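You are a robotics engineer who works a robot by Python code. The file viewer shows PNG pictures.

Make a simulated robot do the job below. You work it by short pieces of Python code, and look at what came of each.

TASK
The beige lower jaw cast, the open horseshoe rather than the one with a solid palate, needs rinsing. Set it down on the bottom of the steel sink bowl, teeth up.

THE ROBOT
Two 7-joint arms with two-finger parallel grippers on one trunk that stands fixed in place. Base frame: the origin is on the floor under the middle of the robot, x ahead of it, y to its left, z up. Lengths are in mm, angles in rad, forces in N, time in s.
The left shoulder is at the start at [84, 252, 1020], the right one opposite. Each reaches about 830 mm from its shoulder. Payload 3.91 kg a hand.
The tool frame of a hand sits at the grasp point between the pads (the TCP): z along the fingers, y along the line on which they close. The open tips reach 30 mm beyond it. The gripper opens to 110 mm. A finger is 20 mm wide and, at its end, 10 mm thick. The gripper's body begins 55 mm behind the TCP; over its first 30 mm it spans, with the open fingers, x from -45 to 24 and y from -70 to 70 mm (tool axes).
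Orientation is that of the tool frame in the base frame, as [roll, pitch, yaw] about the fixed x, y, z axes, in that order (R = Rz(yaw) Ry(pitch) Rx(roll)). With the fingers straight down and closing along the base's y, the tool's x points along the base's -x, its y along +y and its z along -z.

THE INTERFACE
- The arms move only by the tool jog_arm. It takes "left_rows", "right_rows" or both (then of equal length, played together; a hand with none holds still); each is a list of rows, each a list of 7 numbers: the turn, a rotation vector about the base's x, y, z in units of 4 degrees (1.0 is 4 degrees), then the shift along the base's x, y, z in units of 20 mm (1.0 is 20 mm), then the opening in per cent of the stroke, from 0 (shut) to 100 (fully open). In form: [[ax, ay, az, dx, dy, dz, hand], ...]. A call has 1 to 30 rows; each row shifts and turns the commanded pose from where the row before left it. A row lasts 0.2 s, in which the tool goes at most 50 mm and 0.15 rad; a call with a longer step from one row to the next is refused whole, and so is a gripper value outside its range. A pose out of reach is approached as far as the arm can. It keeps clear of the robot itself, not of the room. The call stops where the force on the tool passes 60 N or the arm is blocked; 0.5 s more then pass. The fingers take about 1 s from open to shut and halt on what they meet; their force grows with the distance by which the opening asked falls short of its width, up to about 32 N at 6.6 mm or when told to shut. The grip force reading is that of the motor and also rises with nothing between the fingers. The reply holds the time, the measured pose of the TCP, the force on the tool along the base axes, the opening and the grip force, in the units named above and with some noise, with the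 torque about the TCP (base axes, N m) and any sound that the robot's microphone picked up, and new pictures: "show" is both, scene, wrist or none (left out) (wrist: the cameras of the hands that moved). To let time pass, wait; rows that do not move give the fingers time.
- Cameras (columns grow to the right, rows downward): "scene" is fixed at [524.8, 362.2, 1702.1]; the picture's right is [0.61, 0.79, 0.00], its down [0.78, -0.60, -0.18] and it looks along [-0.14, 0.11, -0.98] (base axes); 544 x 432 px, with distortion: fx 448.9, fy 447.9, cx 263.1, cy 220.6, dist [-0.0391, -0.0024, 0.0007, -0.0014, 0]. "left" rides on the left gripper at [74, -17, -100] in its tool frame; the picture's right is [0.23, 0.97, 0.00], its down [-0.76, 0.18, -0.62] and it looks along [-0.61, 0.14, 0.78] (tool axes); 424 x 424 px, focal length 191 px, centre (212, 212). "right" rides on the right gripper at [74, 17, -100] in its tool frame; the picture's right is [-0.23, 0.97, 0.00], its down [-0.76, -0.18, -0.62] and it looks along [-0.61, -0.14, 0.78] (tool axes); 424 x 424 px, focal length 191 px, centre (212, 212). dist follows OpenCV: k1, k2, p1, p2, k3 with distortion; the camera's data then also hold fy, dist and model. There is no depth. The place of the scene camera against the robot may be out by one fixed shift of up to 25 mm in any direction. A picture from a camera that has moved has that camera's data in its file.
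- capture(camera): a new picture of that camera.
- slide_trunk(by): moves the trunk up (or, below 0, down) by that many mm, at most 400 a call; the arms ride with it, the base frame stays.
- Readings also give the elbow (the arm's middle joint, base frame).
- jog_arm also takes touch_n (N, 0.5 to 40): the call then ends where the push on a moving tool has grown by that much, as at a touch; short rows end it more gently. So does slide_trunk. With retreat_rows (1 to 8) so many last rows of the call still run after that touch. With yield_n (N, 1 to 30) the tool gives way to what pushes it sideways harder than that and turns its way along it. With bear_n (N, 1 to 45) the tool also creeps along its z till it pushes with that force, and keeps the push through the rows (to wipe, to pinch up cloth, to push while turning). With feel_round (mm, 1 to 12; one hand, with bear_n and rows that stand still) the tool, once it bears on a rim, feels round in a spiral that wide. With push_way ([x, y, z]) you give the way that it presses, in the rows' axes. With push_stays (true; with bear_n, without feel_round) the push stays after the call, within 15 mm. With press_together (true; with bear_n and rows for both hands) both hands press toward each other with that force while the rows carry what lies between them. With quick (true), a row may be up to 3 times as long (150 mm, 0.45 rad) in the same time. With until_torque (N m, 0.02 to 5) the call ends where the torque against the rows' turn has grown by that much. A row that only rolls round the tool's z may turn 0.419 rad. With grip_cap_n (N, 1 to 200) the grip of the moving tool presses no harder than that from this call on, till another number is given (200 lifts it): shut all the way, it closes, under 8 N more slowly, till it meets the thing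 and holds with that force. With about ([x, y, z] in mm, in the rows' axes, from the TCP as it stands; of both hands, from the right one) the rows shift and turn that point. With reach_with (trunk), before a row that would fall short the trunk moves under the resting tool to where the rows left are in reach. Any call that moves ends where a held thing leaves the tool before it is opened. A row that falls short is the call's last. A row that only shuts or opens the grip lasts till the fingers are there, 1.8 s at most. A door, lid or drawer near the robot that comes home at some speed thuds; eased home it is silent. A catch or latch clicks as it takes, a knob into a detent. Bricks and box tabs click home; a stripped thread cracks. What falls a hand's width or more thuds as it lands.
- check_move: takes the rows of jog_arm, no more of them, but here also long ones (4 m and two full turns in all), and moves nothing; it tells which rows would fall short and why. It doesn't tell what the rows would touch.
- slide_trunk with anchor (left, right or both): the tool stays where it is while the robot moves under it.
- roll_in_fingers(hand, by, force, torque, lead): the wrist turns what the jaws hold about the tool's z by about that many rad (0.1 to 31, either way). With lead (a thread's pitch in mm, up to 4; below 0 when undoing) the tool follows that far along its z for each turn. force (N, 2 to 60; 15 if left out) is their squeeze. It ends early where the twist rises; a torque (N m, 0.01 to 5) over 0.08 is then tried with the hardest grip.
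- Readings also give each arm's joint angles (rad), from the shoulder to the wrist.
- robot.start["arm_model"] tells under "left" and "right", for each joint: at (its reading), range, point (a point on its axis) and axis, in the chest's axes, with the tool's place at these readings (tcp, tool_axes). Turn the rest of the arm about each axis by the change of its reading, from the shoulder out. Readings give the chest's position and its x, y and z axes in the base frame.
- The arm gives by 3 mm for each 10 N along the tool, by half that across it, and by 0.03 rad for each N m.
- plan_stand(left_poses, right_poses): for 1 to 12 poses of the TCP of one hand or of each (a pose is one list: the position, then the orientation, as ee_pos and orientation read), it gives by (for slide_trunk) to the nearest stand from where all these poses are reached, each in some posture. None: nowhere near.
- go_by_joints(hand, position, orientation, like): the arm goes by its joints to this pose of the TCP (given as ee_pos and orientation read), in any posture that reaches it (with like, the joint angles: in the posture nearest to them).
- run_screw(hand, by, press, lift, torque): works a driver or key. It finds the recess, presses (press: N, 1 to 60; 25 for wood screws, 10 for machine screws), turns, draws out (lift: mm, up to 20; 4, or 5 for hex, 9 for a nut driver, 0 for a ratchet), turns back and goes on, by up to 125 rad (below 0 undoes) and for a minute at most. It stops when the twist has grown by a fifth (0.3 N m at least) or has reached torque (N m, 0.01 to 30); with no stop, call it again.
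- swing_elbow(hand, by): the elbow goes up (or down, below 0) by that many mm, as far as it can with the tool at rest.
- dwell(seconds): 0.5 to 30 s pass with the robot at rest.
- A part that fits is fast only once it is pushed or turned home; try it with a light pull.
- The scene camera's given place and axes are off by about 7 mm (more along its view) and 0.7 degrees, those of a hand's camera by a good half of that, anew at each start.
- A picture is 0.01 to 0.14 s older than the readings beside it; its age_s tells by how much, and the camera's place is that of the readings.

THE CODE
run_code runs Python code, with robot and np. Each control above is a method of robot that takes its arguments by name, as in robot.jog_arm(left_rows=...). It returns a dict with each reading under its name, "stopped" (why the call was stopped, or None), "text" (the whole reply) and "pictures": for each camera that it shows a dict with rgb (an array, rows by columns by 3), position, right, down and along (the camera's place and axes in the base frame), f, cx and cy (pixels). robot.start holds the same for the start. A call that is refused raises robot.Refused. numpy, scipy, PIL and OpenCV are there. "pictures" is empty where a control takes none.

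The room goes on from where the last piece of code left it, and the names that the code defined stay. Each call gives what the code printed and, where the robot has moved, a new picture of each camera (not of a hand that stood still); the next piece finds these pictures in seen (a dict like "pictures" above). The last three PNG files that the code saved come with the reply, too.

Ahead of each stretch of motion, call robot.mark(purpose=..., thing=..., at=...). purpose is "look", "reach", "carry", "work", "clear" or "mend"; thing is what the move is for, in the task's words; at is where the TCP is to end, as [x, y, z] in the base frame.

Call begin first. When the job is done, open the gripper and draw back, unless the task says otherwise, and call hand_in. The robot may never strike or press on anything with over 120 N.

Request:
begin()

```text
The code runs in /workdir/runs/start0.
time: 0.0
left_ee_pos: [349.0, 403.7, 960.6]
left_orientation: [3.141, 0.0, 3.141]
left_wrist_force: [0.1, 0.4, 0.5]
left_torque: [0.01, 0.0, -0.02]
left_opening: 110.2
left_grip_force: 0.0
left_joint angles: [1.497, 1.463, -0.38, 2.25, 1.857, -2.011, 0.81]
left_elbow: [140.1, 583.0, 1013.8]
right_ee_pos: [467.7, 62.5, 1045.4]
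right_orientation: [3.141, -0.001, 3.141]
right_wrist_force: [-0.3, 0.6, -0.6]
right_torque: [0.0, 0.02, -0.01]
right_opening: 109.9
right_grip_force: 0.0
right_joint angles: [2.489, -0.009, -1.3, 1.333, -1.314, 1.894, -1.714]
right_elbow: [395.3, -221.7, 1130.7]
trunk travel left (down, up): [-280.0, 234.0]
chest position: [67.0, 0.5, 1032.2]
chest axes: [[0.8228, 0.0003, -0.5684], [-0.0004, 1.0, 0.0], [0.5684, 0.0002, 0.8228]]
at 0 s; pictures: scene, right, left
```

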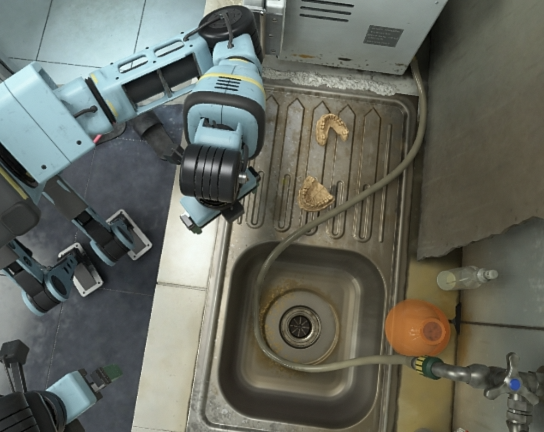

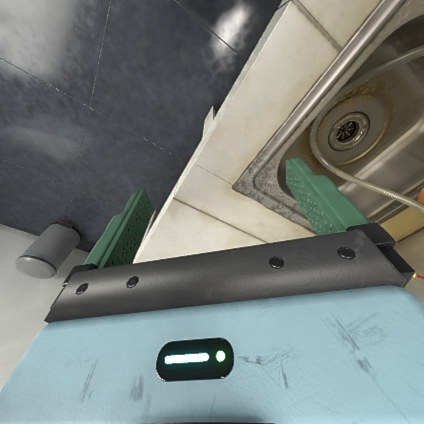

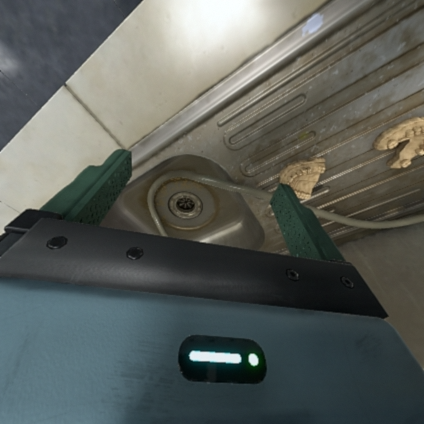

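```python
from PIL import Image
import cv2
print(robot.start.keys())
for k,p in robot.start['pictures'].items():
    print(k,{a:(b if a!='rgb' else b.shape) for a,b in p.items()})
print(robot.start['arm_model'])
P0=robot.start['pictures']
def save(img,name,box=None,s=3):
    im=Image.fromarray(np.asarray(img).astype(np.uint8))
    if box: im=im.crop(box)
    im=im.resize((int(im.width*s),int(im.height*s)),Image.BICUBIC); im.save(name)
save(P0['scene']['rgb'],'a.png',None,2.5)
save(P0['scene']['rgb'],'b.png',(270,90,390,230),8)
save(P0['right']['rgb'],'c.png',None,2.5)
```

```text
dict_keys(['stopped', 'text', 'time', 'left_ee_pos', 'left_orientation', 'left_wrist_force', 'left_torque', 'left_opening', 'left_grip_force', 'left_joint angles', 'left_elbow', 'right_ee_pos', 'right_orientation', 'right_wrist_force', 'right_torque', 'right_opening', 'right_grip_force', 'right_joint angles', 'right_elbow', 'trunk travel left (down, up)', 'chest position', 'chest axes', 'pictures', 'arm_model'])
scene {'position': array([ 524.8,  362.2, 1702.1]), 'right': array([0.6138, 0.7894, 0.    ]), 'down': array([ 0.7769, -0.6041, -0.1775]), 'along': array([-0.1401,  0.1089, -0.9841]), 'f': 448.9, 'cx': 263.1, 'cy': 220.6, 'fy': 447.9, 'dist': array([-0.0391, -0.0024,  0.0007, -0.0014,  0.    ]), 'model': 'radial', 'age_s': 0.116, 'rgb': (432, 544, 3)}
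right {'position': array([ 395.5,   78.4, 1145.2]), 'right': array([2.260e-01, 9.742e-01, 9.000e-04]), 'down': array([ 0.7627, -0.1775,  0.6219]), 'along': array([ 0.606, -0.14 , -0.783]), 'f': 190.8, 'cx': 212.0, 'cy': 212.0, 'age_s': 0.119, 'rgb': (424, 424, 3)}
left {'position': array([ 274.7,  386.2, 1061. ]), 'right': array([-2.277e-01,  9.737e-01, -4.000e-04]), 'down': array([0.7614, 0.1783, 0.6234]), 'along': array([ 0.6071,  0.1416, -0.7819]), 'f': 190.8, 'cx': 212.0, 'cy': 212.0, 'age_s': 0.12, 'rgb': (424, 424, 3)}
{'left': {'at': [1.49679, 1.46206, -0.38013, 2.24938, 1.85668, -2.0101, 0.81018], 'range': [[-1.15192, 2.96706], [-0.40143, 2.56563], [-2.56563, 2.56563], [0.03491, 2.51327], [-2.86234, 2.86234], [-2.00713, 2.00713], [-3.00197, 3.00197]], 'point': [[20.0, 182.0, 0.0], [20.0, 252.0, 0.0], [30.8, 351.2, -0.8], [69.1, 581.6, 24.3], [106.6, 539.7, 110.3], [163.4, 402.8, 257.5], [194.7, 402.8, 212.3]], 'axis': [[0.0, -1.0, 0.0], [0.074, 0.0, 0.9973], [-0.1083, -0.9941, 0.008], [0.8931, -0.1008, -0.4384], [-0.2719, 0.6554, -0.7047], [-0.5956, -0.6898, -0.4117], [-0.5685, -0.0001, 0.8227]], 'slides': [False, False, False, False, False, False, False], 'tcp': [271.4, 402.8, 101.2], 'tool_axes': [[-0.8227, -0.0005, -0.5685], [-0.0005, 1.0, -0.0002], [0.5685, 0.0001, -0.8227]]}, 'right': {'at': [2.48919, -0.0089, -1.30044, 1.33343, -1.31388, 1.89333, -1.71444], 'range': [[-1.15192, 2.96706], [-0.40143, 2.56563], [-2.56563, 2.56563], [0.03491, 2.51327], [-2.86234, 2.86234], [-2.00713, 2.00713], [-3.00197, 3.00197]], 'point': [[20.0, -182.0, 0.0], [20.0, -252.0, 0.0], [80.6, -251.1, 79.3], [215.5, -220.1, 269.1], [228.0, -134.4, 324.4], [213.7, 61.7, 395.0], [244.9, 61.7, 349.7]], 'axis': [[0.0, -1.0, 0.0], [0.7947, 0.0, -0.607], [0.607, 0.0089, 0.7946], [-0.7644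, -0.267, 0.5869], [-0.0685, 0.9387, 0.3378], [-0.8143, 0.143, -0.5625], [0.5684, -0.0002, -0.8228]], 'slides': [False, False, False, False, False, False, False], 'tcp': [321.7, 61.7, 238.6], 'tool_axes': [[-0.8228, -0.0001, -0.5684], [0.0, 1.0, -0.0002], [0.5684, -0.0002, -0.8228]]}}
at 0 s; pictures: a.png, b.png, c.png
```

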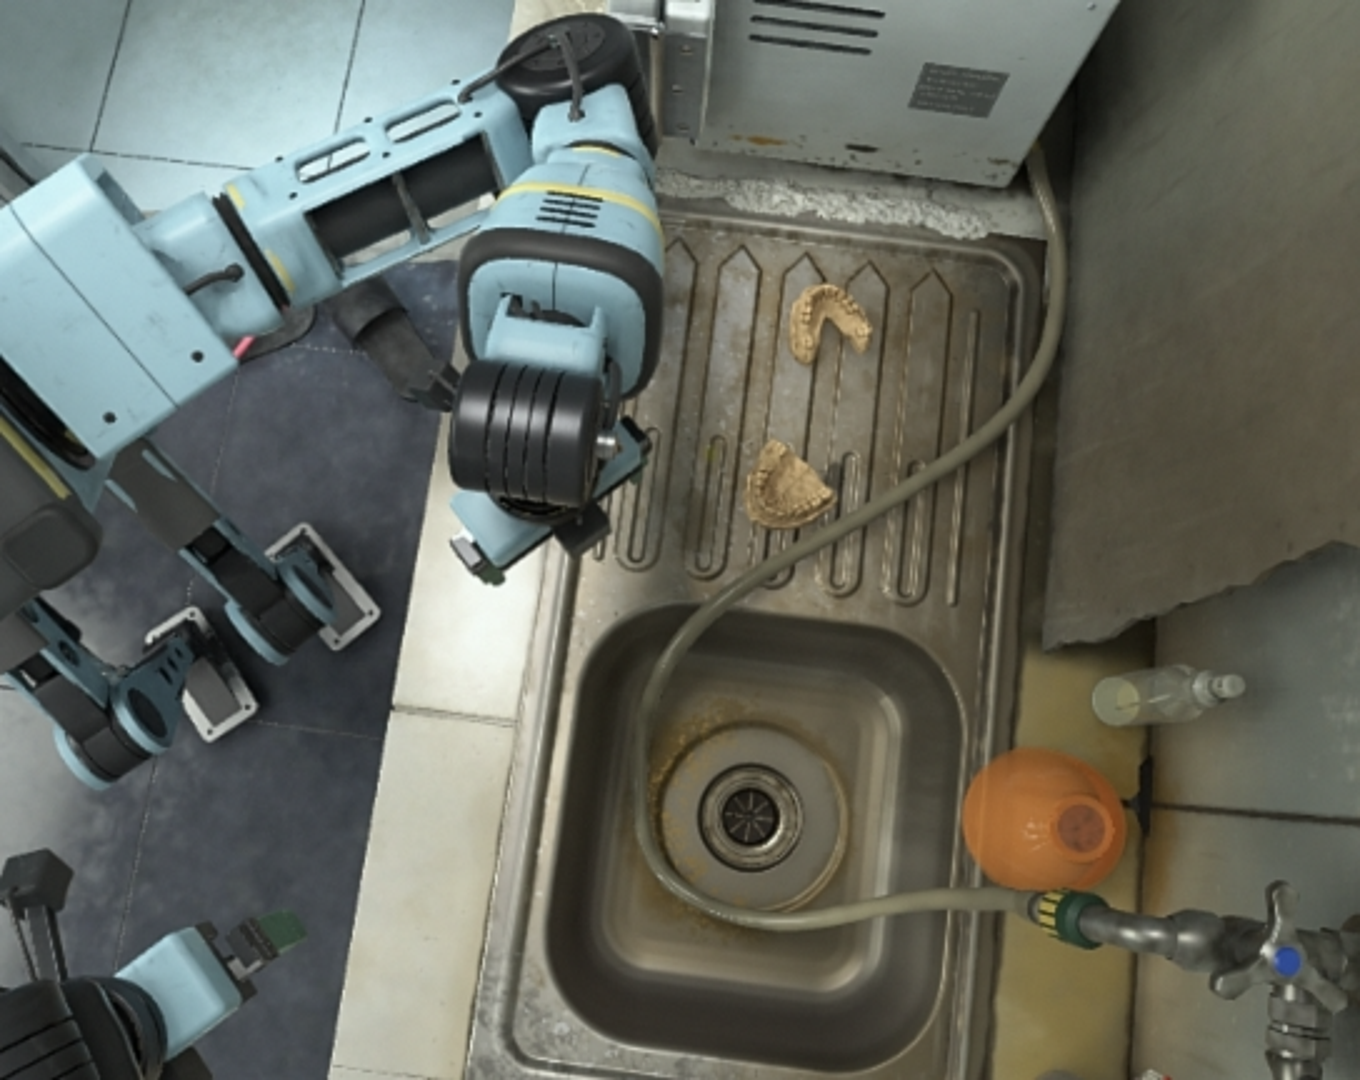

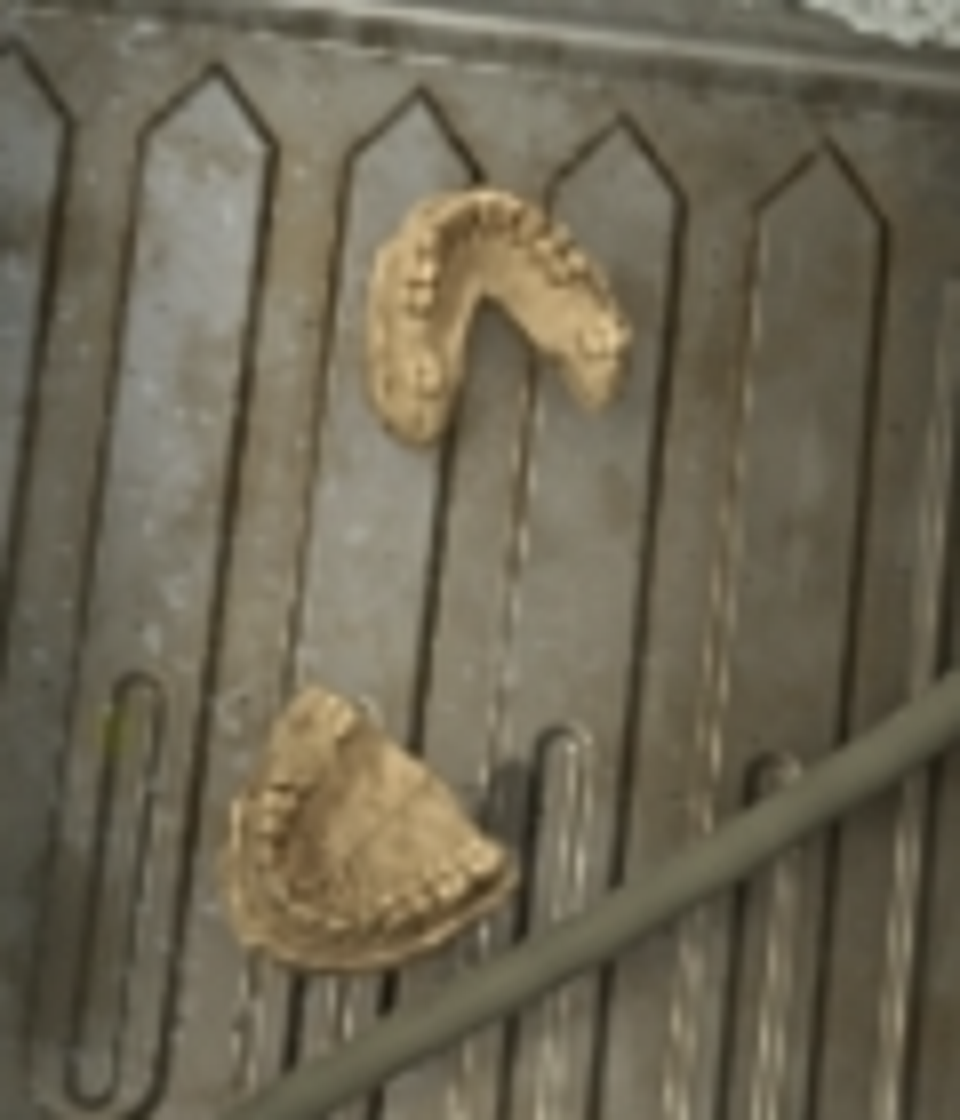

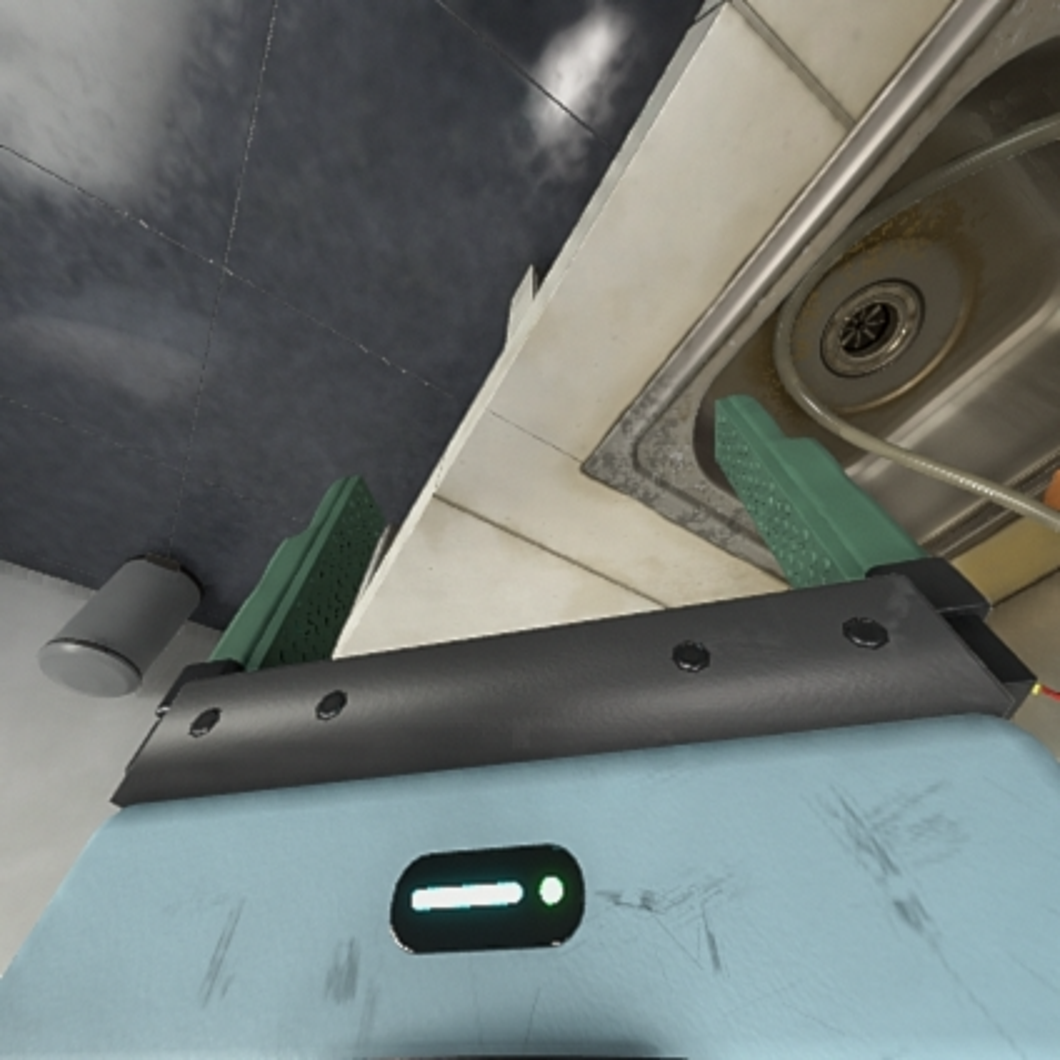

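```python
def ray(p,u,v):
    if 'dist' in p:
        K=np.array([[p['f'],0,p['cx']],[0,p['fy'],p['cy']],[0,0,1]])
        x,y=cv2.undistortPoints(np.array([[[u,v]]],float),K,np.array(p['dist']))[0,0]
    else:
        x=(u-p['cx'])/p['f']; y=(v-p['cy'])/p['f']
    d=np.array(p['along'])+x*np.array(p['right'])+y*np.array(p['down'])
    return np.array(p['position']),d/np.linalg.norm(d)
def onz(p,u,v,z):
    o,d=ray(p,u,v); return o+d*(z-o[2])/d[2]
def proj(p,X):
    d=np.array(X,float)-p['position']; x=d@p['right']/(d@p['along']); y=d@p['down']/(d@p['along'])
    if 'dist' in p:
        k1,k2,p1,p2,k3=p['dist']; r2=x*x+y*y; s=1+k1*r2+k2*r2*r2
        x,y=x*s+2*p1*x*y+p2*(r2+2*x*x), y*s+p1*(r2+2*y*y)+2*p2*x*y
        return np.array([p['cx']+p['f']*x,p['cy']+p['fy']*y])
    return np.array([p['cx']+p['f']*x,p['cy']+p['f']*y])
def tri(*obs):
    A=np.zeros((3,3));b=np.zeros(3);R=[]
    for p,u,v in obs:
        o,d=ray(p,u,v);M=np.eye(3)-np.outer(d,d);A+=M;b+=M@o;R.append((o,M))
    X=np.linalg.solve(A,b)
    return X.round(1),[round(float(np.linalg.norm(M@(X-o))),1) for o,M in R]
S,L,Rr=P0['scene'],P0['left'],P0['right']
print('drain',tri((S,299.5,327),(L,185,205),(Rr,346.5,130.5)))
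print('drain SL',tri((S,299.5,327),(L,185,205)),tri((L,185,205),(Rr,346.5,130.5)))
print('upper',tri((S,315,194),(L,302,178)))
print('lower',tri((S,331,127),(L,410,139)))
save(L['rgb'],'a.png',None,2.5)
save(L['rgb'],'b.png',(264,90,424,230),7)
save(S['rgb'],'c.png',(200,220,460,432),4.5)
```

```text
drain (array([620.9, 391. , 610.9]), [5.2, 7.1, 4.7])
drain SL (array([626.5, 389.2, 598.4]), [4.6, 4.6]) (array([611.3, 386.1, 623. ]), [3.4, 3.4])
upper (array([409.8, 598. , 729.1]), [0.3, 0.3])
lower (array([305. , 728.3, 734.8]), [5.8, 5.8])
at 0 s; pictures: a.png, b.png, c.png
```

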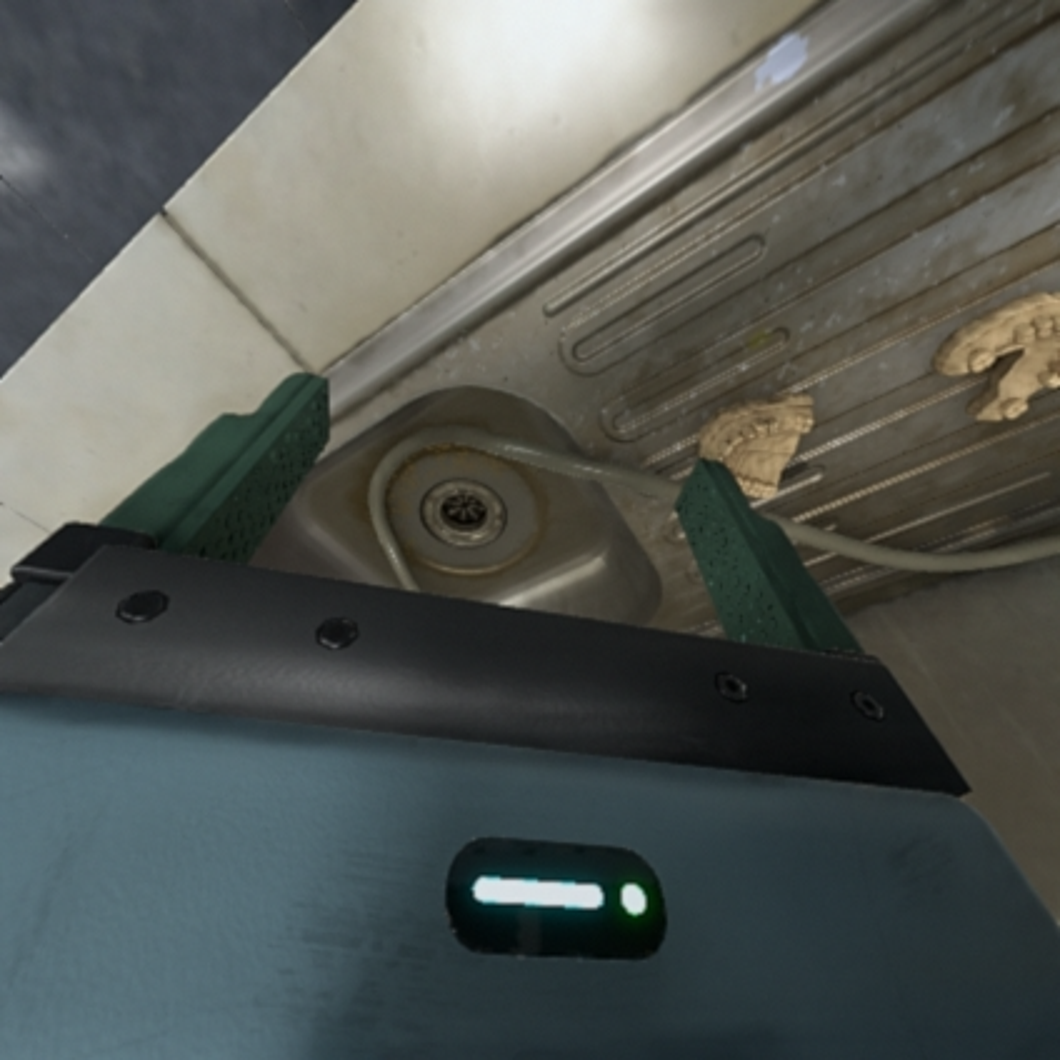

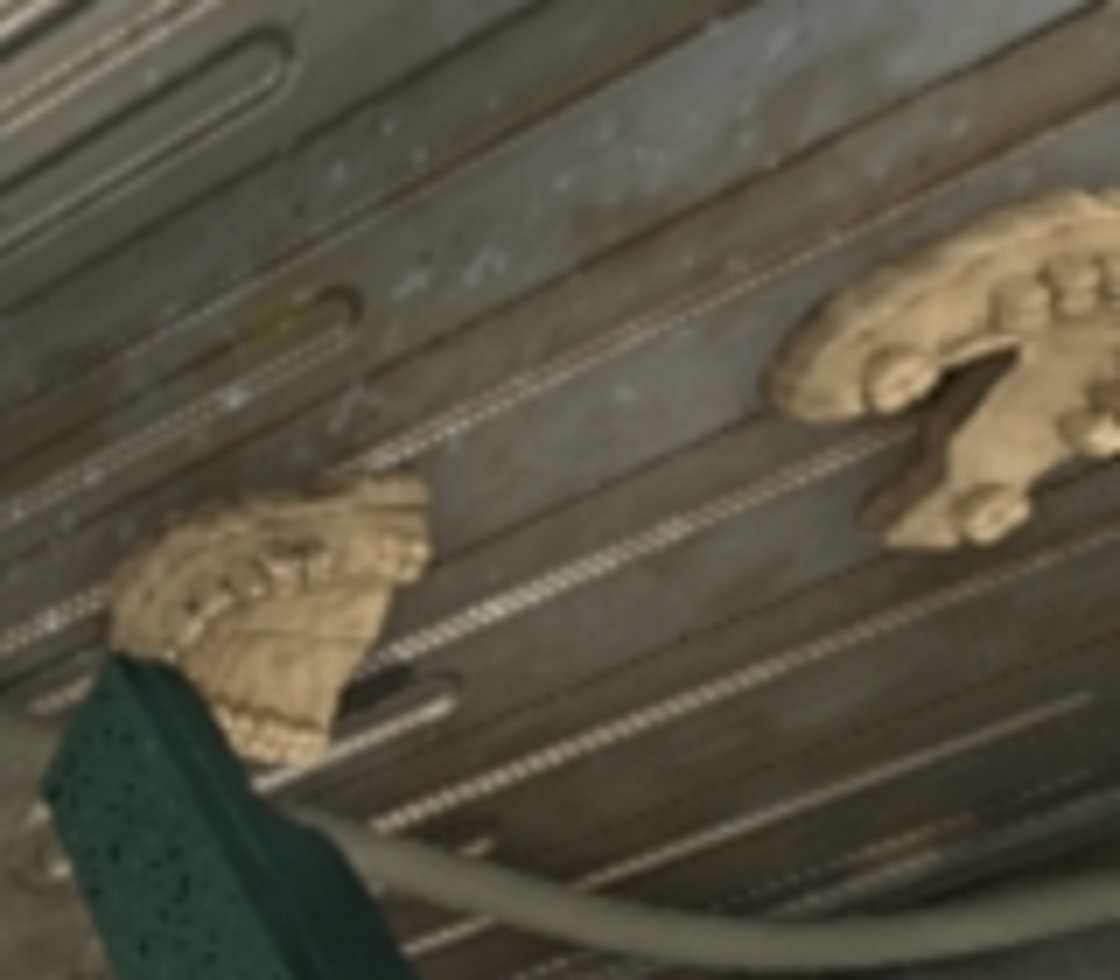

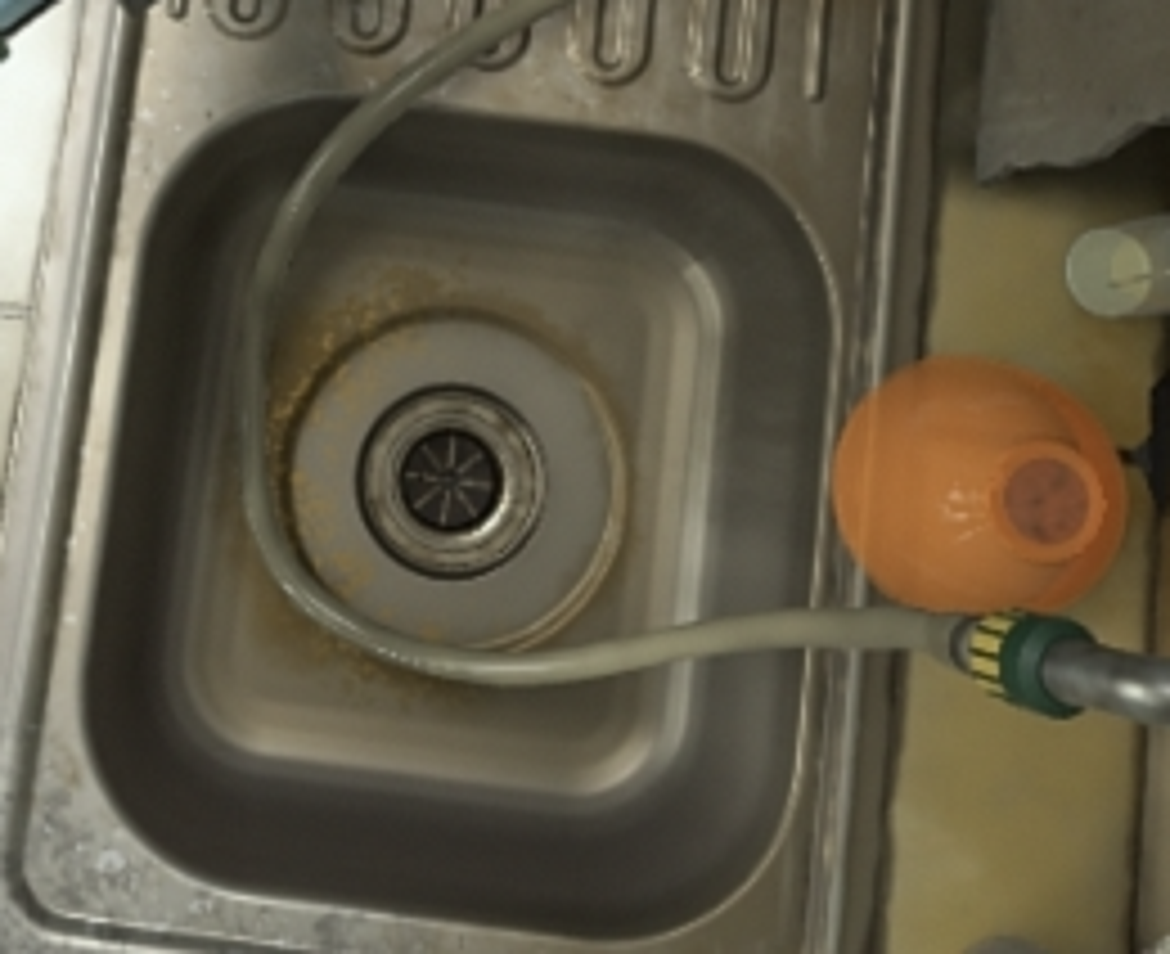

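```python
def c(x,y,s,ox=0,oy=0): return (ox+x/s-0.5,oy+y/s-0.5)
print('molarA',tri((S,*c(425,380,8,270,90)),(L,*c(900,378,7,264,90))))
print('molarB',tri((S,*c(598,340,8,270,90)),(L,*c(995,515,7,264,90))))
print('yellow',tri((S,*c(118,738,8,270,90)),(L,*c(272,320,7,264,90))))
print('tile edge',tri((S,*c(392,708,2.5)),(L,*c(163,211,2.5))))
print('tile sink',tri((S,*c(517,722,2.5)),(Rr,*c(853,125,2.5))),tri((L,*c(312,374,2.5)),(Rr,*c(853,125,2.5))))
hS=[c(x,y,2.5) for x,y in [(1040,180),(1055,250),(1055,320),(1035,380),(990,430),(930,472),(870,510),(810,545),(760,575),(715,607),(680,645),(655,690),(645,740),(642,790),(645,840),(665,880),(710,908),(760,920),(810,920),(860,910),(910,902),(970,899),(1030,903)]]
hL=[c(x,y,2.5) for x,y in [(1060,548),(1000,558),(940,562),(880,555),(830,542),(780,522),(680,490),(620,476),(560,462),(500,446),(450,436),(410,445),(385,468),(376,500),(385,540),(410,588)]]
hR=[c(x,y,2.5) for x,y in [(1060,128),(1000,152),(940,180),(880,215),(830,260),(797,300),(783,345),(795,390),(840,428),(900,456),(960,482),(1020,507),(1060,525)]]
def dens(pl,n=30):
    pl=np.array(pl);return np.concatenate([np.linspace(a,b,n,endpoint=False) for a,b in zip(pl[:-1],pl[1:])])
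for u,v in hS:
    out=[]
    for cam,h in ((L,hL),(Rr,hR)):
        D=dens(h);zs=np.arange(560,1100,2.)
        e=np.array([np.linalg.norm(D-proj(cam,onz(S,u,v,z)),axis=1).min() for z in zs])
        loc=[i for i in range(1,len(zs)-1) if e[i]<=e[i-1] and e[i]<e[i+1] and e[i]<1.5]
        out.append([onz(S,u,v,zs[i]).round().tolist() for i in loc])
    print(round(u),round(v),out)
```

```text
molarA (array([315.7, 693.2, 747.3]), [4.9, 4.9])
molarB (array([337.5, 737.2, 752.7]), [4.7, 4.7])
yellow (array([341. , 566.6, 708.5]), [0.9, 0.9])
tile edge (array([350.4, 202.8, 749.4]), [7.7, 7.7])
tile sink (array([429.3, 284. , 741.5]), [0.3, 0.3]) (array([423.1, 274.5, 754.6]), [5.3, 5.3])
416 72 [[], []]
422 100 [[], []]
422 128 [[[439.0, 885.0, 744.0]], []]
414 152 [[[471.0, 836.0, 736.0]], []]
396 172 [[[481.0, 772.0, 736.0]], []]
372 188 [[[478.0, 704.0, 738.0]], []]
348 204 [[[471.0, 641.0, 730.0]], []]
324 218 [[[463.0, 579.0, 730.0]], []]
304 230 [[[457.0, 527.0, 736.0]], []]
286 242 [[[455.0, 478.0, 736.0]], []]
272 258 [[[461.0, 435.0, 722.0]], []]
262 276 [[[477.0, 394.0, 688.0]], [[478.0, 394.0, 698.0]]]
258 296 [[[506.0, 360.0, 636.0], [510.0, 360.0, 840.0]], [[506.0, 360.0, 654.0]]]
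256 316 [[[542.0, 328.0, 596.0], [539.0, 334.0, 776.0]], [[541.0, 330.0, 636.0]]]
258 336 [[[576.0, 307.0, 694.0]], [[579.0, 304.0, 638.0]]]
266 352 [[[618.0, 297.0, 646.0]], [[617.0, 297.0, 650.0]]]
284 363 [[[661.0, 314.0, 652.0]], [[661.0, 315.0, 656.0], [660.0, 315.0, 660.0], [660.0, 315.0, 664.0], [659.0, 315.0, 668.0], [658.0, 316.0, 678.0], [634.0, 324.0, 866.0], [632.0, 325.0, 874.0], [632.0, 325.0, 880.0]]]
304 368 [[], [[692.0, 344.0, 684.0], [691.0, 344.0, 688.0], [691.0, 344.0, 692.0], [690.0, 344.0, 698.0], [689.0, 344.0, 702.0], [689.0, 344.0, 706.0], [688.0, 345.0, 712.0], [687.0, 345.0, 716.0], [686.0, 345.0, 722.0], [684.0, 345.0, 732.0], [683.0, 345.0, 738.0]]]
324 368 [[], [[734.0, 380.0, 606.0], [733.0, 380.0, 610.0], [732.0, 380.0, 614.0], [732.0, 380.0, 618.0], [731.0, 380.0, 622.0], [730.0, 379.0, 628.0], [729.0, 379.0, 632.0], [728.0, 379.0, 636.0], [728.0, 379.0, 640.0], [727.0, 379.0, 644.0], [726.0, 379.0, 648.0], [725.0, 379.0, 652.0], [724.0, 379.0, 656.0], [724.0, 379.0, 660.0], [723.0, 379.0, 664.0], [722.0, 379.0, 668.0], [721.0, 379.0, 672.0], [721.0, 379.0, 676.0], [720.0, 379.0, 680.0], [718.0, 378.0, 690.0], [717.0, 378.0, 694.0]]]
344 364 [[], [[738.0, 418.0, 692.0], [736.0, 417.0, 702.0], [734.0, 417.0, 712.0], [732.0, 417.0, 718.0], [731.0, 416.0, 724.0], [730.0, 416.0, 730.0], [729.0, 416.0, 736.0], [727.0, 415.0, 742.0], [726.0, 415.0, 750.0], [724.0, 414.0, 756.0], [723.0, 414.0, 764.0]]]
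364 360 [[], [[737.0, 448.0, 788.0], [735.0, 447.0, 800.0], [734.0, 446.0, 804.0], [733.0, 446.0, 808.0], [730.0, 445.0, 818.0], [730.0, 444.0, 822.0]]]
388 359 [[], [[769.0, 489.0, 772.0], [768.0, 488.0, 778.0], [766.0, 487.0, 786.0], [764.0, 486.0, 792.0], [763.0, 485.0, 796.0], [761.0, 485.0, 802.0]]]
412 361 [[], [[841.0, 548.0, 640.0], [840.0, 547.0, 644.0], [839.0, 547.0, 648.0], [838.0, 546.0, 652.0], [835.0, 544.0, 662.0], [833.0, 543.0, 666.0], [832.0, 543.0, 670.0], [831.0, 542.0, 676.0], [829.0, 541.0, 680.0], [828.0, 540.0, 686.0], [826.0, 539.0, 690.0], [825.0, 538.0, 696.0], [823.0, 537.0, 702.0], [822.0, 536.0, 706.0], [820.0, 535.0, 712.0], [818.0, 534.0, 718.0]]]
at 0 s; pictures: none, as the robot has not moved
```

```python
def topdown(p,z,x0,x1,y0,y1,s,name,grid=50,marks=()):
    # picture: up = +x, left = +y
    ys=np.arange(y1,y0,-1/s); xs=np.arange(x1,x0,-1/s)
    Y,X=np.meshgrid(ys,xs); D=np.stack([X,Y,np.full_like(X,z)],-1)
    uv=proj(p,D).astype(np.float32)
    im=cv2.remap(np.ascontiguousarray(p['rgb']).astype(np.uint8),uv[0],uv[1],cv2.INTER_CUBIC)
    ov=im.copy()
    for x in np.arange(np.ceil(x0/grid)*grid,x1,grid):
        r=int((x1-x)*s);cv2.line(ov,(0,r),(im.shape[1],r),(0,255,255),1)
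    for y in np.arange(np.ceil(y0/grid)*grid,y1,grid):
        r=int((y1-y)*s);cv2.line(ov,(r,0),(r,im.shape[0]),(0,255,255),1)
    im=cv2.addWeighted(im,0.75,ov,0.25,0)
    for x in np.arange(np.ceil(x0/grid)*grid,x1,grid): cv2.putText(im,'x%d'%x,(2,int((x1-x)*s)-2),0,0.45,(255,255,0),1)
    for y in np.arange(np.ceil(y0/grid)*grid,y1,grid): cv2.putText(im,'y%d'%y,(int((y1-y)*s)+2,12),0,0.45,(255,255,0),1)
    for m in marks: cv2.circle(im,(int((y1-m[1])*s),int((x1-m[0])*s)),3,(255,0,0),-1)
    Image.fromarray(im).save(name)
topdown(S,740,-50,950,50,1050,1.1,'a.png',100)
topdown(S,745,240,380,650,790,7,'b.png',20)
save(S['rgb'],'c.png',(180,0,460,130),4.5)
e0=onz(S,*c(330,1078,2.5),748);e1=onz(S,*c(512,30,2.5),748)
a=(e1-e0);a/=np.linalg.norm(a);print(e0,e1,a,np.degrees(np.arctan2(a[1],a[0])))
for q in [(700,148),(1005,187),(665,135)]: print(q,onz(S,*c(*q,2.5),760).round())
r=robot.check_move(left_rows=[[0,0,0,(310-349)/20,(722-404)/20,(850-960)/20,100]])
print(r)
```

```text
[566.35560205  -4.98200261 748.        ] [-97.75370336 669.14018396 748.        ] [-0.70179644  0.71237754  0.        ] 134.57131099590399
(700, 148) [115. 729. 760.]
(1005, 187) [316. 926. 760.]
(665, 135) [ 85. 711. 760.]
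{'stopped': None, 'text': 'every row is in reach', 'every row is in reach': '', 'pictures': {}}
at 0 s; pictures: scene, a.png, b.png, c.png
```

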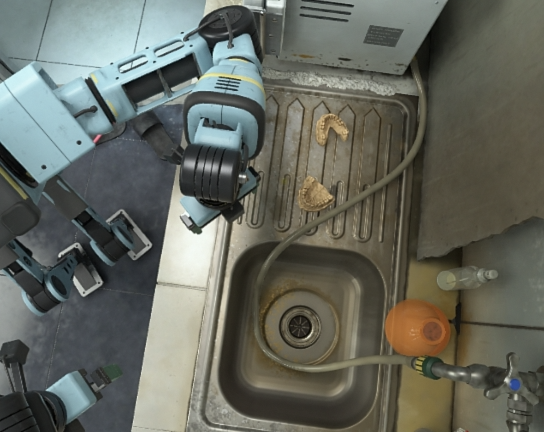

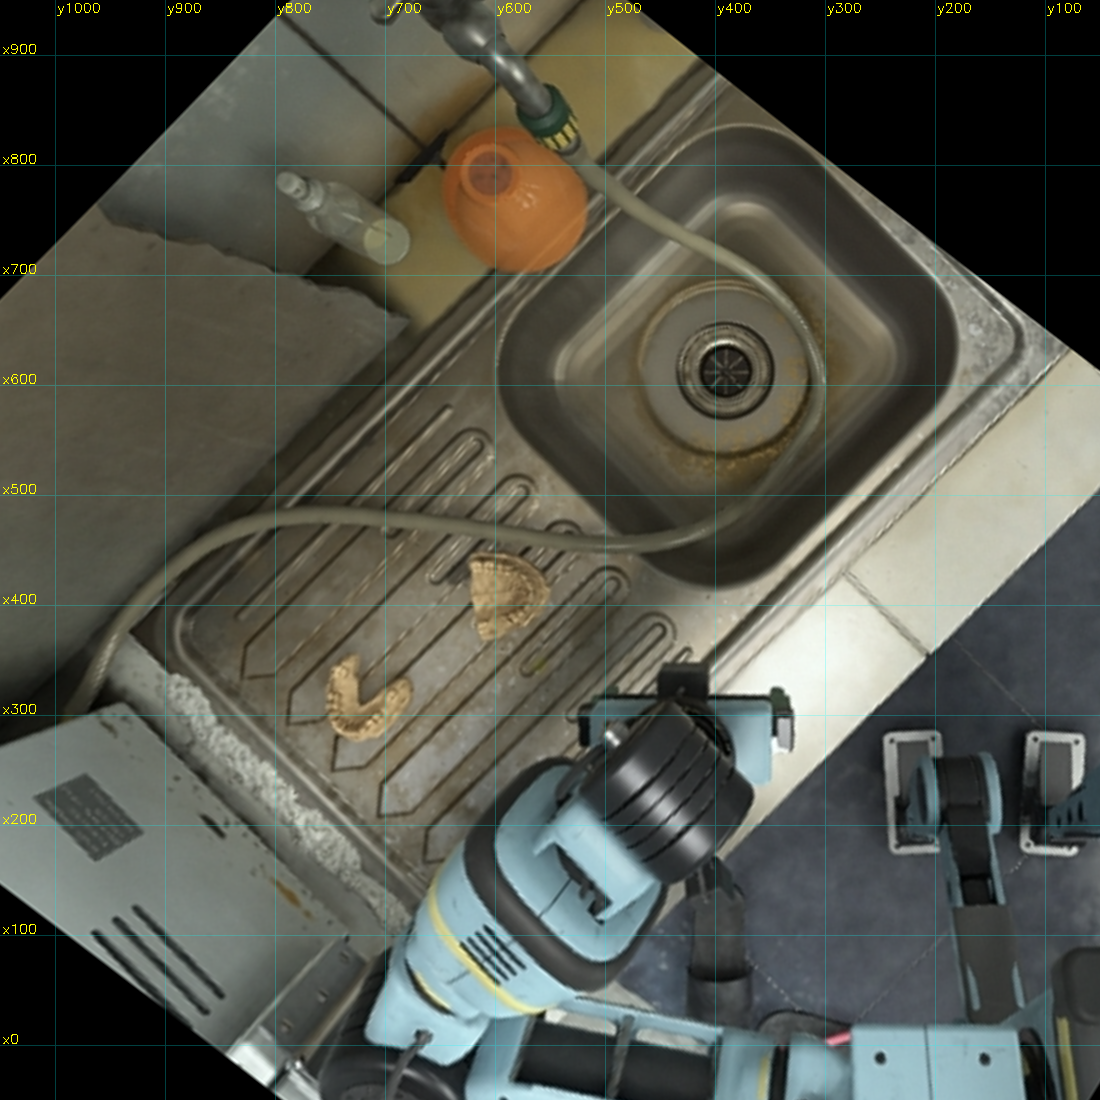

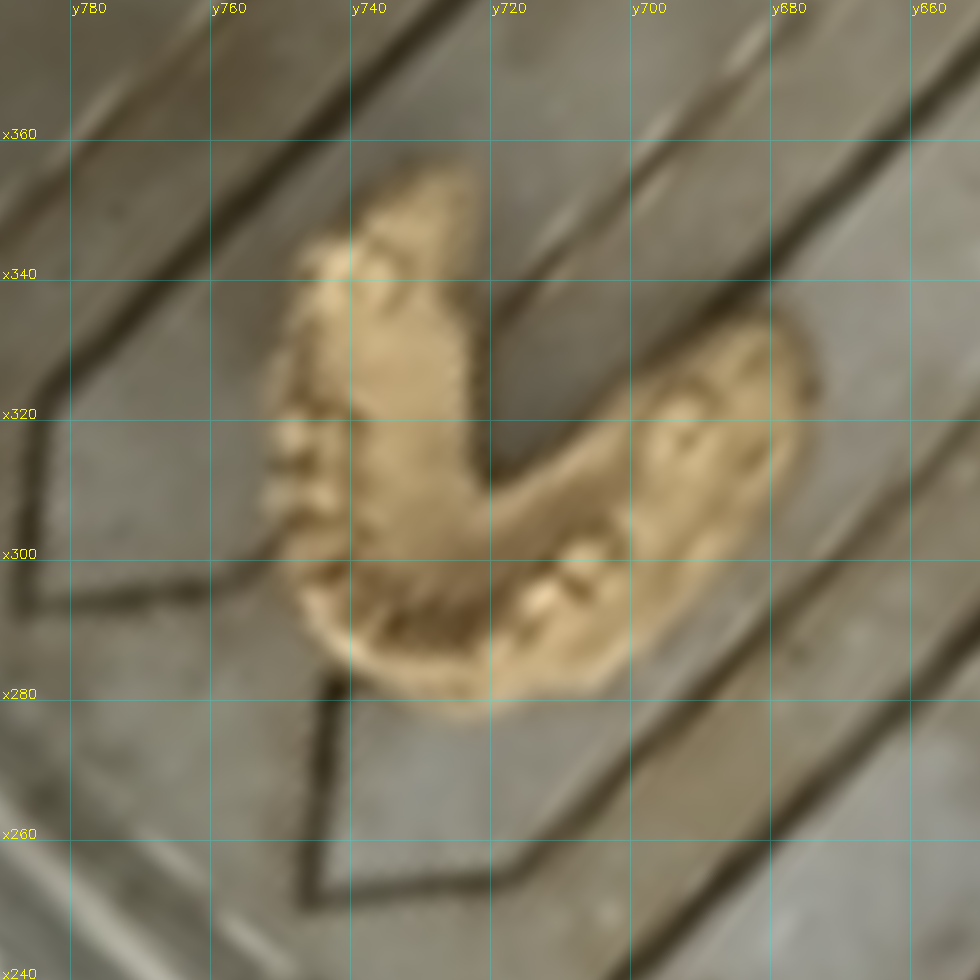

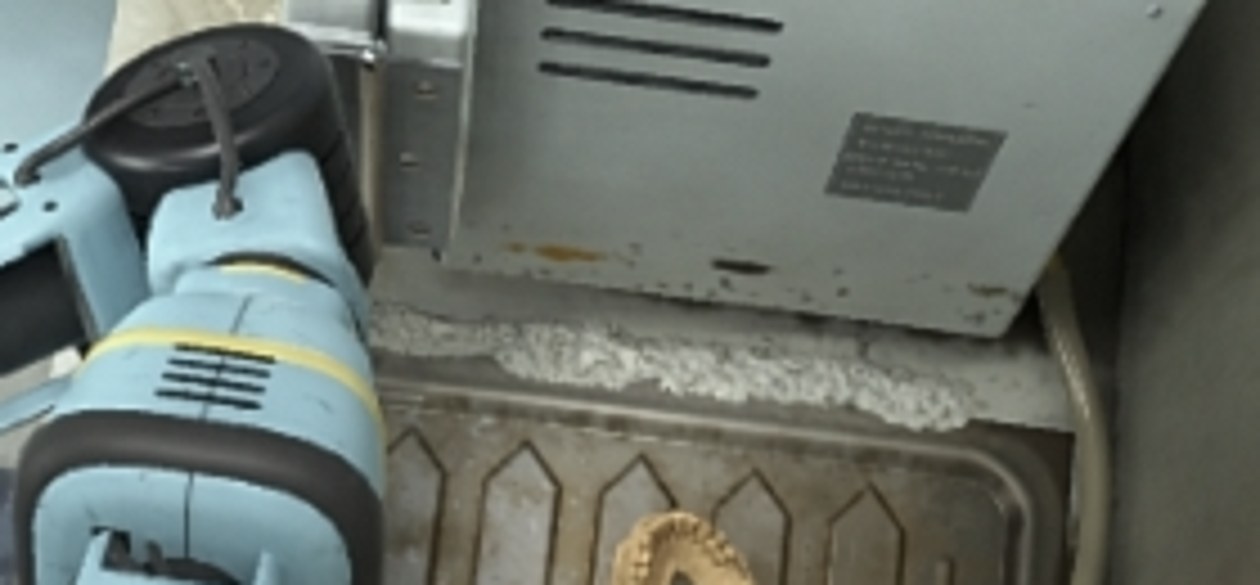

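```python
from scipy.spatial.transform import Rotation as Ro
AM=robot.start['arm_model']['left']
def fk(q,st):
    pts=[np.array(p,float) for p in AM['point']];ax=[np.array(x,float) for x in AM['axis']]
    R=np.eye(3);t=np.zeros(3);P=[];A=[]
    for i in range(7):
        p=R@pts[i]+t;w=R@ax[i];w/=np.linalg.norm(w);P.append(p);A.append(w)
        Ri=Ro.from_rotvec(w*(q[i]-AM['at'][i])).as_matrix();R=Ri@R;t=Ri@(t-p)+p
    C=np.array(st['chest axes']).T;c0=np.array(st['chest position'])
    return C@(R@np.array(AM['tcp'])+t)+c0,C@R@np.array(AM['tool_axes']).T,np.array(P)@C.T+c0,np.array(A)@C.T
def Rt(yaw): return Ro.from_euler('xyz',[np.pi,0,np.pi+np.radians(yaw)]).as_matrix()
def sim(q,st,pos,Rg,n=40):
    q=np.array(q,float);p0,R0,_,_=fk(q,st);rv=Ro.from_matrix(Rg@R0.T).as_rotvec();rg=np.array(AM['range'])
    for s in np.linspace(0,1,n):
        for it in range(4):
            p,R,P,A=fk(q,st)
            e=np.r_[(p0+s*(np.array(pos)-p0)-p)/1000,0.3*Ro.from_matrix(Ro.from_rotvec(rv*s).as_matrix()@R0@R.T).as_rotvec()]
            J=np.vstack([np.cross(A,p-P).T/1000,0.3*A.T])
            q=np.clip(q+J.T@np.linalg.solve(J@J.T+1e-5*np.eye(6),e),rg[:,0],rg[:,1])
    return q
av=np.array([-0.702,0.712,0]);bv=np.array([0.712,0.702,0])
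st=robot.start;q=st['left_joint angles']
for pos,yaw in [((349,404,960),0),((335,630,890),-20),((322,713,830),-27),((322,713,760),-27),((322,713,860),-27),((610,495,860),30),((610,495,640),30)]:
    q=sim(q,st,pos,Rt(yaw));p,R,P,A=fk(q,st)
    print(p.round(),q.round(2),'elbow',P[3].round(),'a,b',round(P[3]@av),round(P[3]@bv),'wrist',P[5].round(),round(P[5]@av))
for z in (850,900,950,1000): 
    X=onz(S,*c(430,60,4.5,180,0),z);Y=onz(S,*c(290,30,4.5,180,0),z);print(z,X.round(),round(X@av),round(X@bv),round(Y@av),round(Y@bv))
print(robot.check_move(left_rows=[[0,0,-27/4,(322-349)/20,(713-404)/20,(830-960)/20,100],[0,0,0,0,0,-3.5,100],[0,0,0,0,0,5,50],[0,0,57/4,(610-322)/20,(495-713)/20,0,50],[0,0,0,0,0,-11.5,50]])['text'])
topdown(S,615,400,850,170,620,2.2,'a.png',50,marks=[(610,495)])
```

```text
[349. 404. 960.] [ 1.5   1.46 -0.39  2.25  1.85 -2.01  0.8 ] elbow [ 137.  582. 1013.] a,b 318 506 wrist [ 349.  404. 1150.] 43
[335. 630. 890.] [ 1.43  1.91 -0.88  1.75  1.79 -1.5  -0.43] elbow [  32.  574. 1094.] a,b 387 426 wrist [ 335.  630. 1080.] 213
[322. 713. 830.] [ 1.41  1.84 -1.05  1.45  1.78 -1.37 -0.83] elbow [  49.  580. 1075.] a,b 379 442 wrist [ 322.  713. 1020.] 282
[322. 713. 760.] [ 1.37  1.78 -1.19  1.43  1.79 -1.19 -0.83] elbow [  63.  584. 1058.] a,b 371 455 wrist [322. 713. 950.] 282
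[322. 713. 860.] [ 1.42  1.85 -0.98  1.45  1.78 -1.46 -0.83] elbow [  45.  579. 1079.] a,b 381 439 wrist [ 322.  713. 1050.] 282
[610. 495. 860.] [ 1.84  0.85 -0.8   1.08  1.11 -1.9   0.59] elbow [314. 487. 963.] a,b 127 566 wrist [ 610.  495. 1050.] -76
[610. 495. 640.] [ 1.55  0.73 -0.85  0.83  1.06 -1.45  0.48] elbow [308. 457. 882.] a,b 109 540 wrist [610. 495. 830.] -76
850 [ 64. 753. 850.] 491 574 499 506
900 [ 91. 730. 900.] 456 577 463 514
950 [118. 707. 950.] 421 580 427 521
1000 [ 145.  684. 1000.] 385 584 391 528
every row is in reach
at 0 s; pictures: scene, a.png
```

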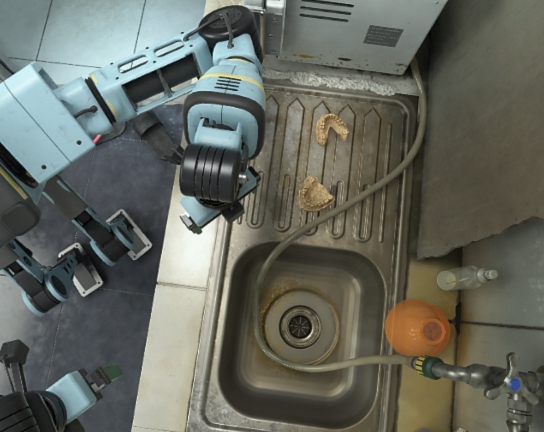

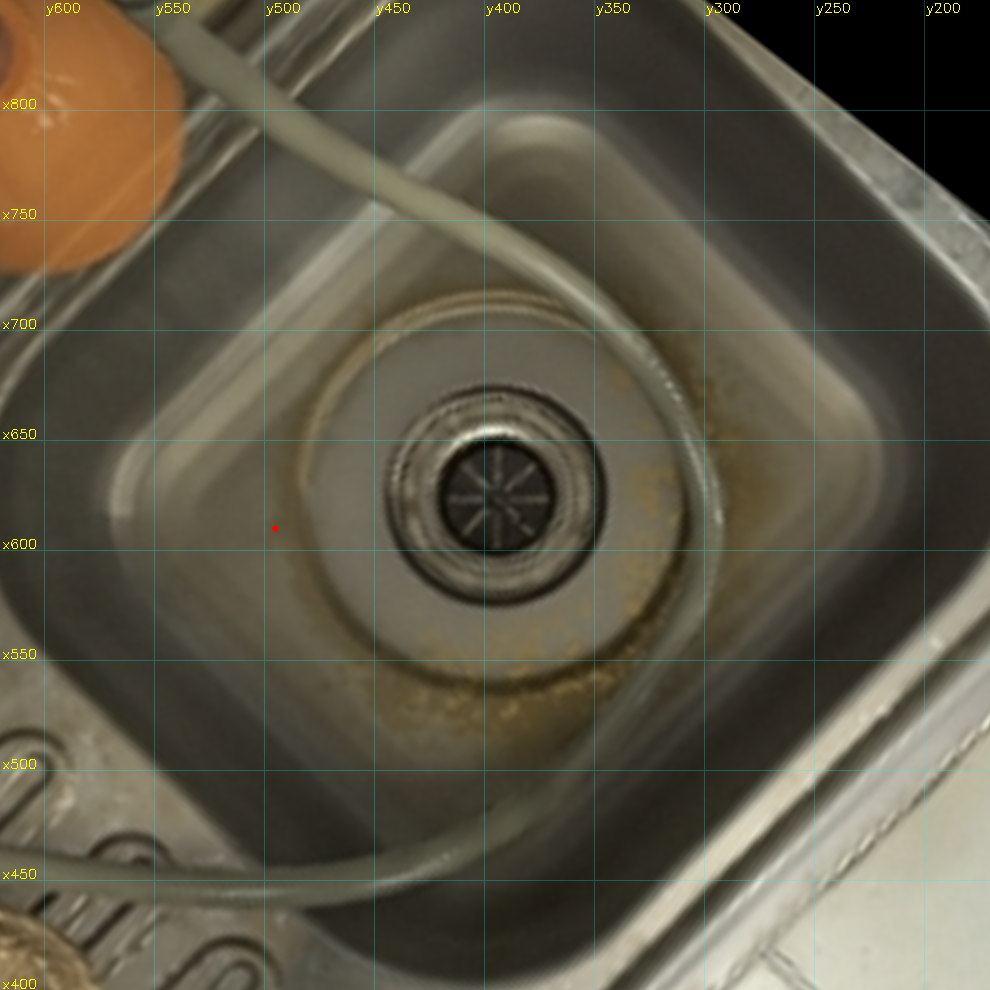

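```python
cur={'p':np.array(robot.start['left_ee_pos'],float),'yaw':0.,'g':100.}
def rows_path(way,yaw=None,g=None,n=8,ease=True):
    from scipy.interpolate import PchipInterpolator
    W=np.vstack([cur['p']]+[np.array(w,float) for w in way])
    d=np.r_[0,np.cumsum(np.linalg.norm(np.diff(W,axis=0),axis=1)+1e-6)]
    f=PchipInterpolator(d/d[-1],W)
    t=np.linspace(0,1,n+1);s=(0.35*t+0.65*(3*t*t-2*t**3)) if ease else t
    Pp=f(s);yaw=cur['yaw'] if yaw is None else yaw;g=cur['g'] if g is None else g
    rows=[[0,0,float((yaw-cur['yaw'])*(s[i+1]-s[i])/4),*map(float,(Pp[i+1]-Pp[i])/20),float(cur['g']+(g-cur['g'])*s[i+1])] for i in range(n)]
    return rows,{'p':W[-1],'yaw':yaw,'g':g}
def go(way,yaw=None,g=None,n=8,ease=True,**kw):
    rows,new=rows_path(way,yaw,g,n,ease)
    r=robot.jog_arm(left_rows=rows,**kw);cur.update(new)
    if r['stopped']: cur['p']=np.array(r['left_ee_pos'],float)
    print(r['text']);return r
robot.mark(purpose='reach',thing='beige lower jaw cast',at=[332,675,860])
r=go([(332,675,860)],yaw=-27,n=9)
```

```text
time: 2.3
left_ee_pos: [331.6, 674.3, 858.7]
left_orientation: [-3.137, 0.0, 2.669]
left_wrist_force: [-0.2, 1.1, 0.5]
left_torque: [-0.03, 0.02, 0.0]
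left_opening: 110.2
left_grip_force: 0.0
left_joint angles: [1.398, 1.878, -0.96, 1.593, 1.785, -1.429, -0.703]
left_elbow: [41.9, 578.0, 1086.3]
right_ee_pos: [467.7, 62.5, 1045.4]
right_orientation: [3.141, -0.001, 3.141]
right_wrist_force: [-0.7, 0.0, -0.6]
right_torque: [0.01, -0.01, 0.0]
right_opening: 109.9
right_grip_force: 0.1
right_joint angles: [2.489, -0.009, -1.3, 1.333, -1.314, 1.894, -1.714]
right_elbow: [395.3, -221.7, 1130.7]
left joints allow a turn about the tool's z of: [2.269, -3.665]
trunk travel left (down, up): [-280.0, 234.0]
chest position: [67.0, 0.6, 1032.3]
chest axes: [[0.8228, 0.0, -0.5683], [0.0, 1.0, -0.0001], [0.5683, 0.0001, 0.8228]]
at 2 s; pictures: scene, left
```

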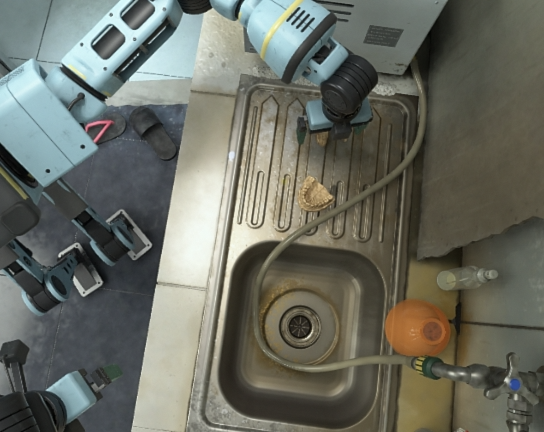

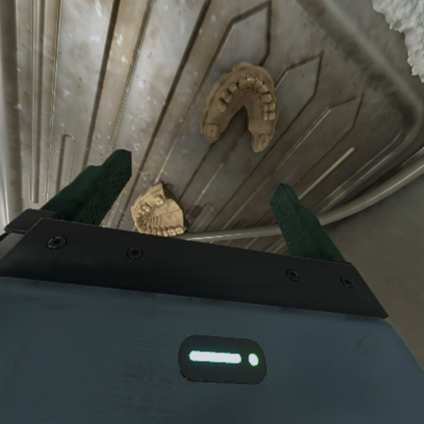

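```python
L1=seen['left'];S1=seen['scene']
print({k:v for k,v in L1.items() if k!='rgb'})
def br(im,g=0.7): return (255*(np.asarray(im)/255.)**g).astype(np.uint8)
save(br(L1['rgb']),'a.png',(180,45,300,165),8)
save(br(L1['rgb']),'b.png',(0,0,424,260),3)
save(S1['rgb'],'c.png',(220,70,420,250),6)
```

```text
{'position': array([258.4, 693. , 960.2]), 'right': array([ 0.2427,  0.9701, -0.0029]), 'down': array([ 0.7588, -0.1881,  0.6235]), 'along': array([ 0.6043, -0.1535, -0.7818]), 'f': 190.8, 'cx': 212.0, 'cy': 212.0, 'age_s': 0.098}
at 2 s; pictures: a.png, b.png, c.png
```

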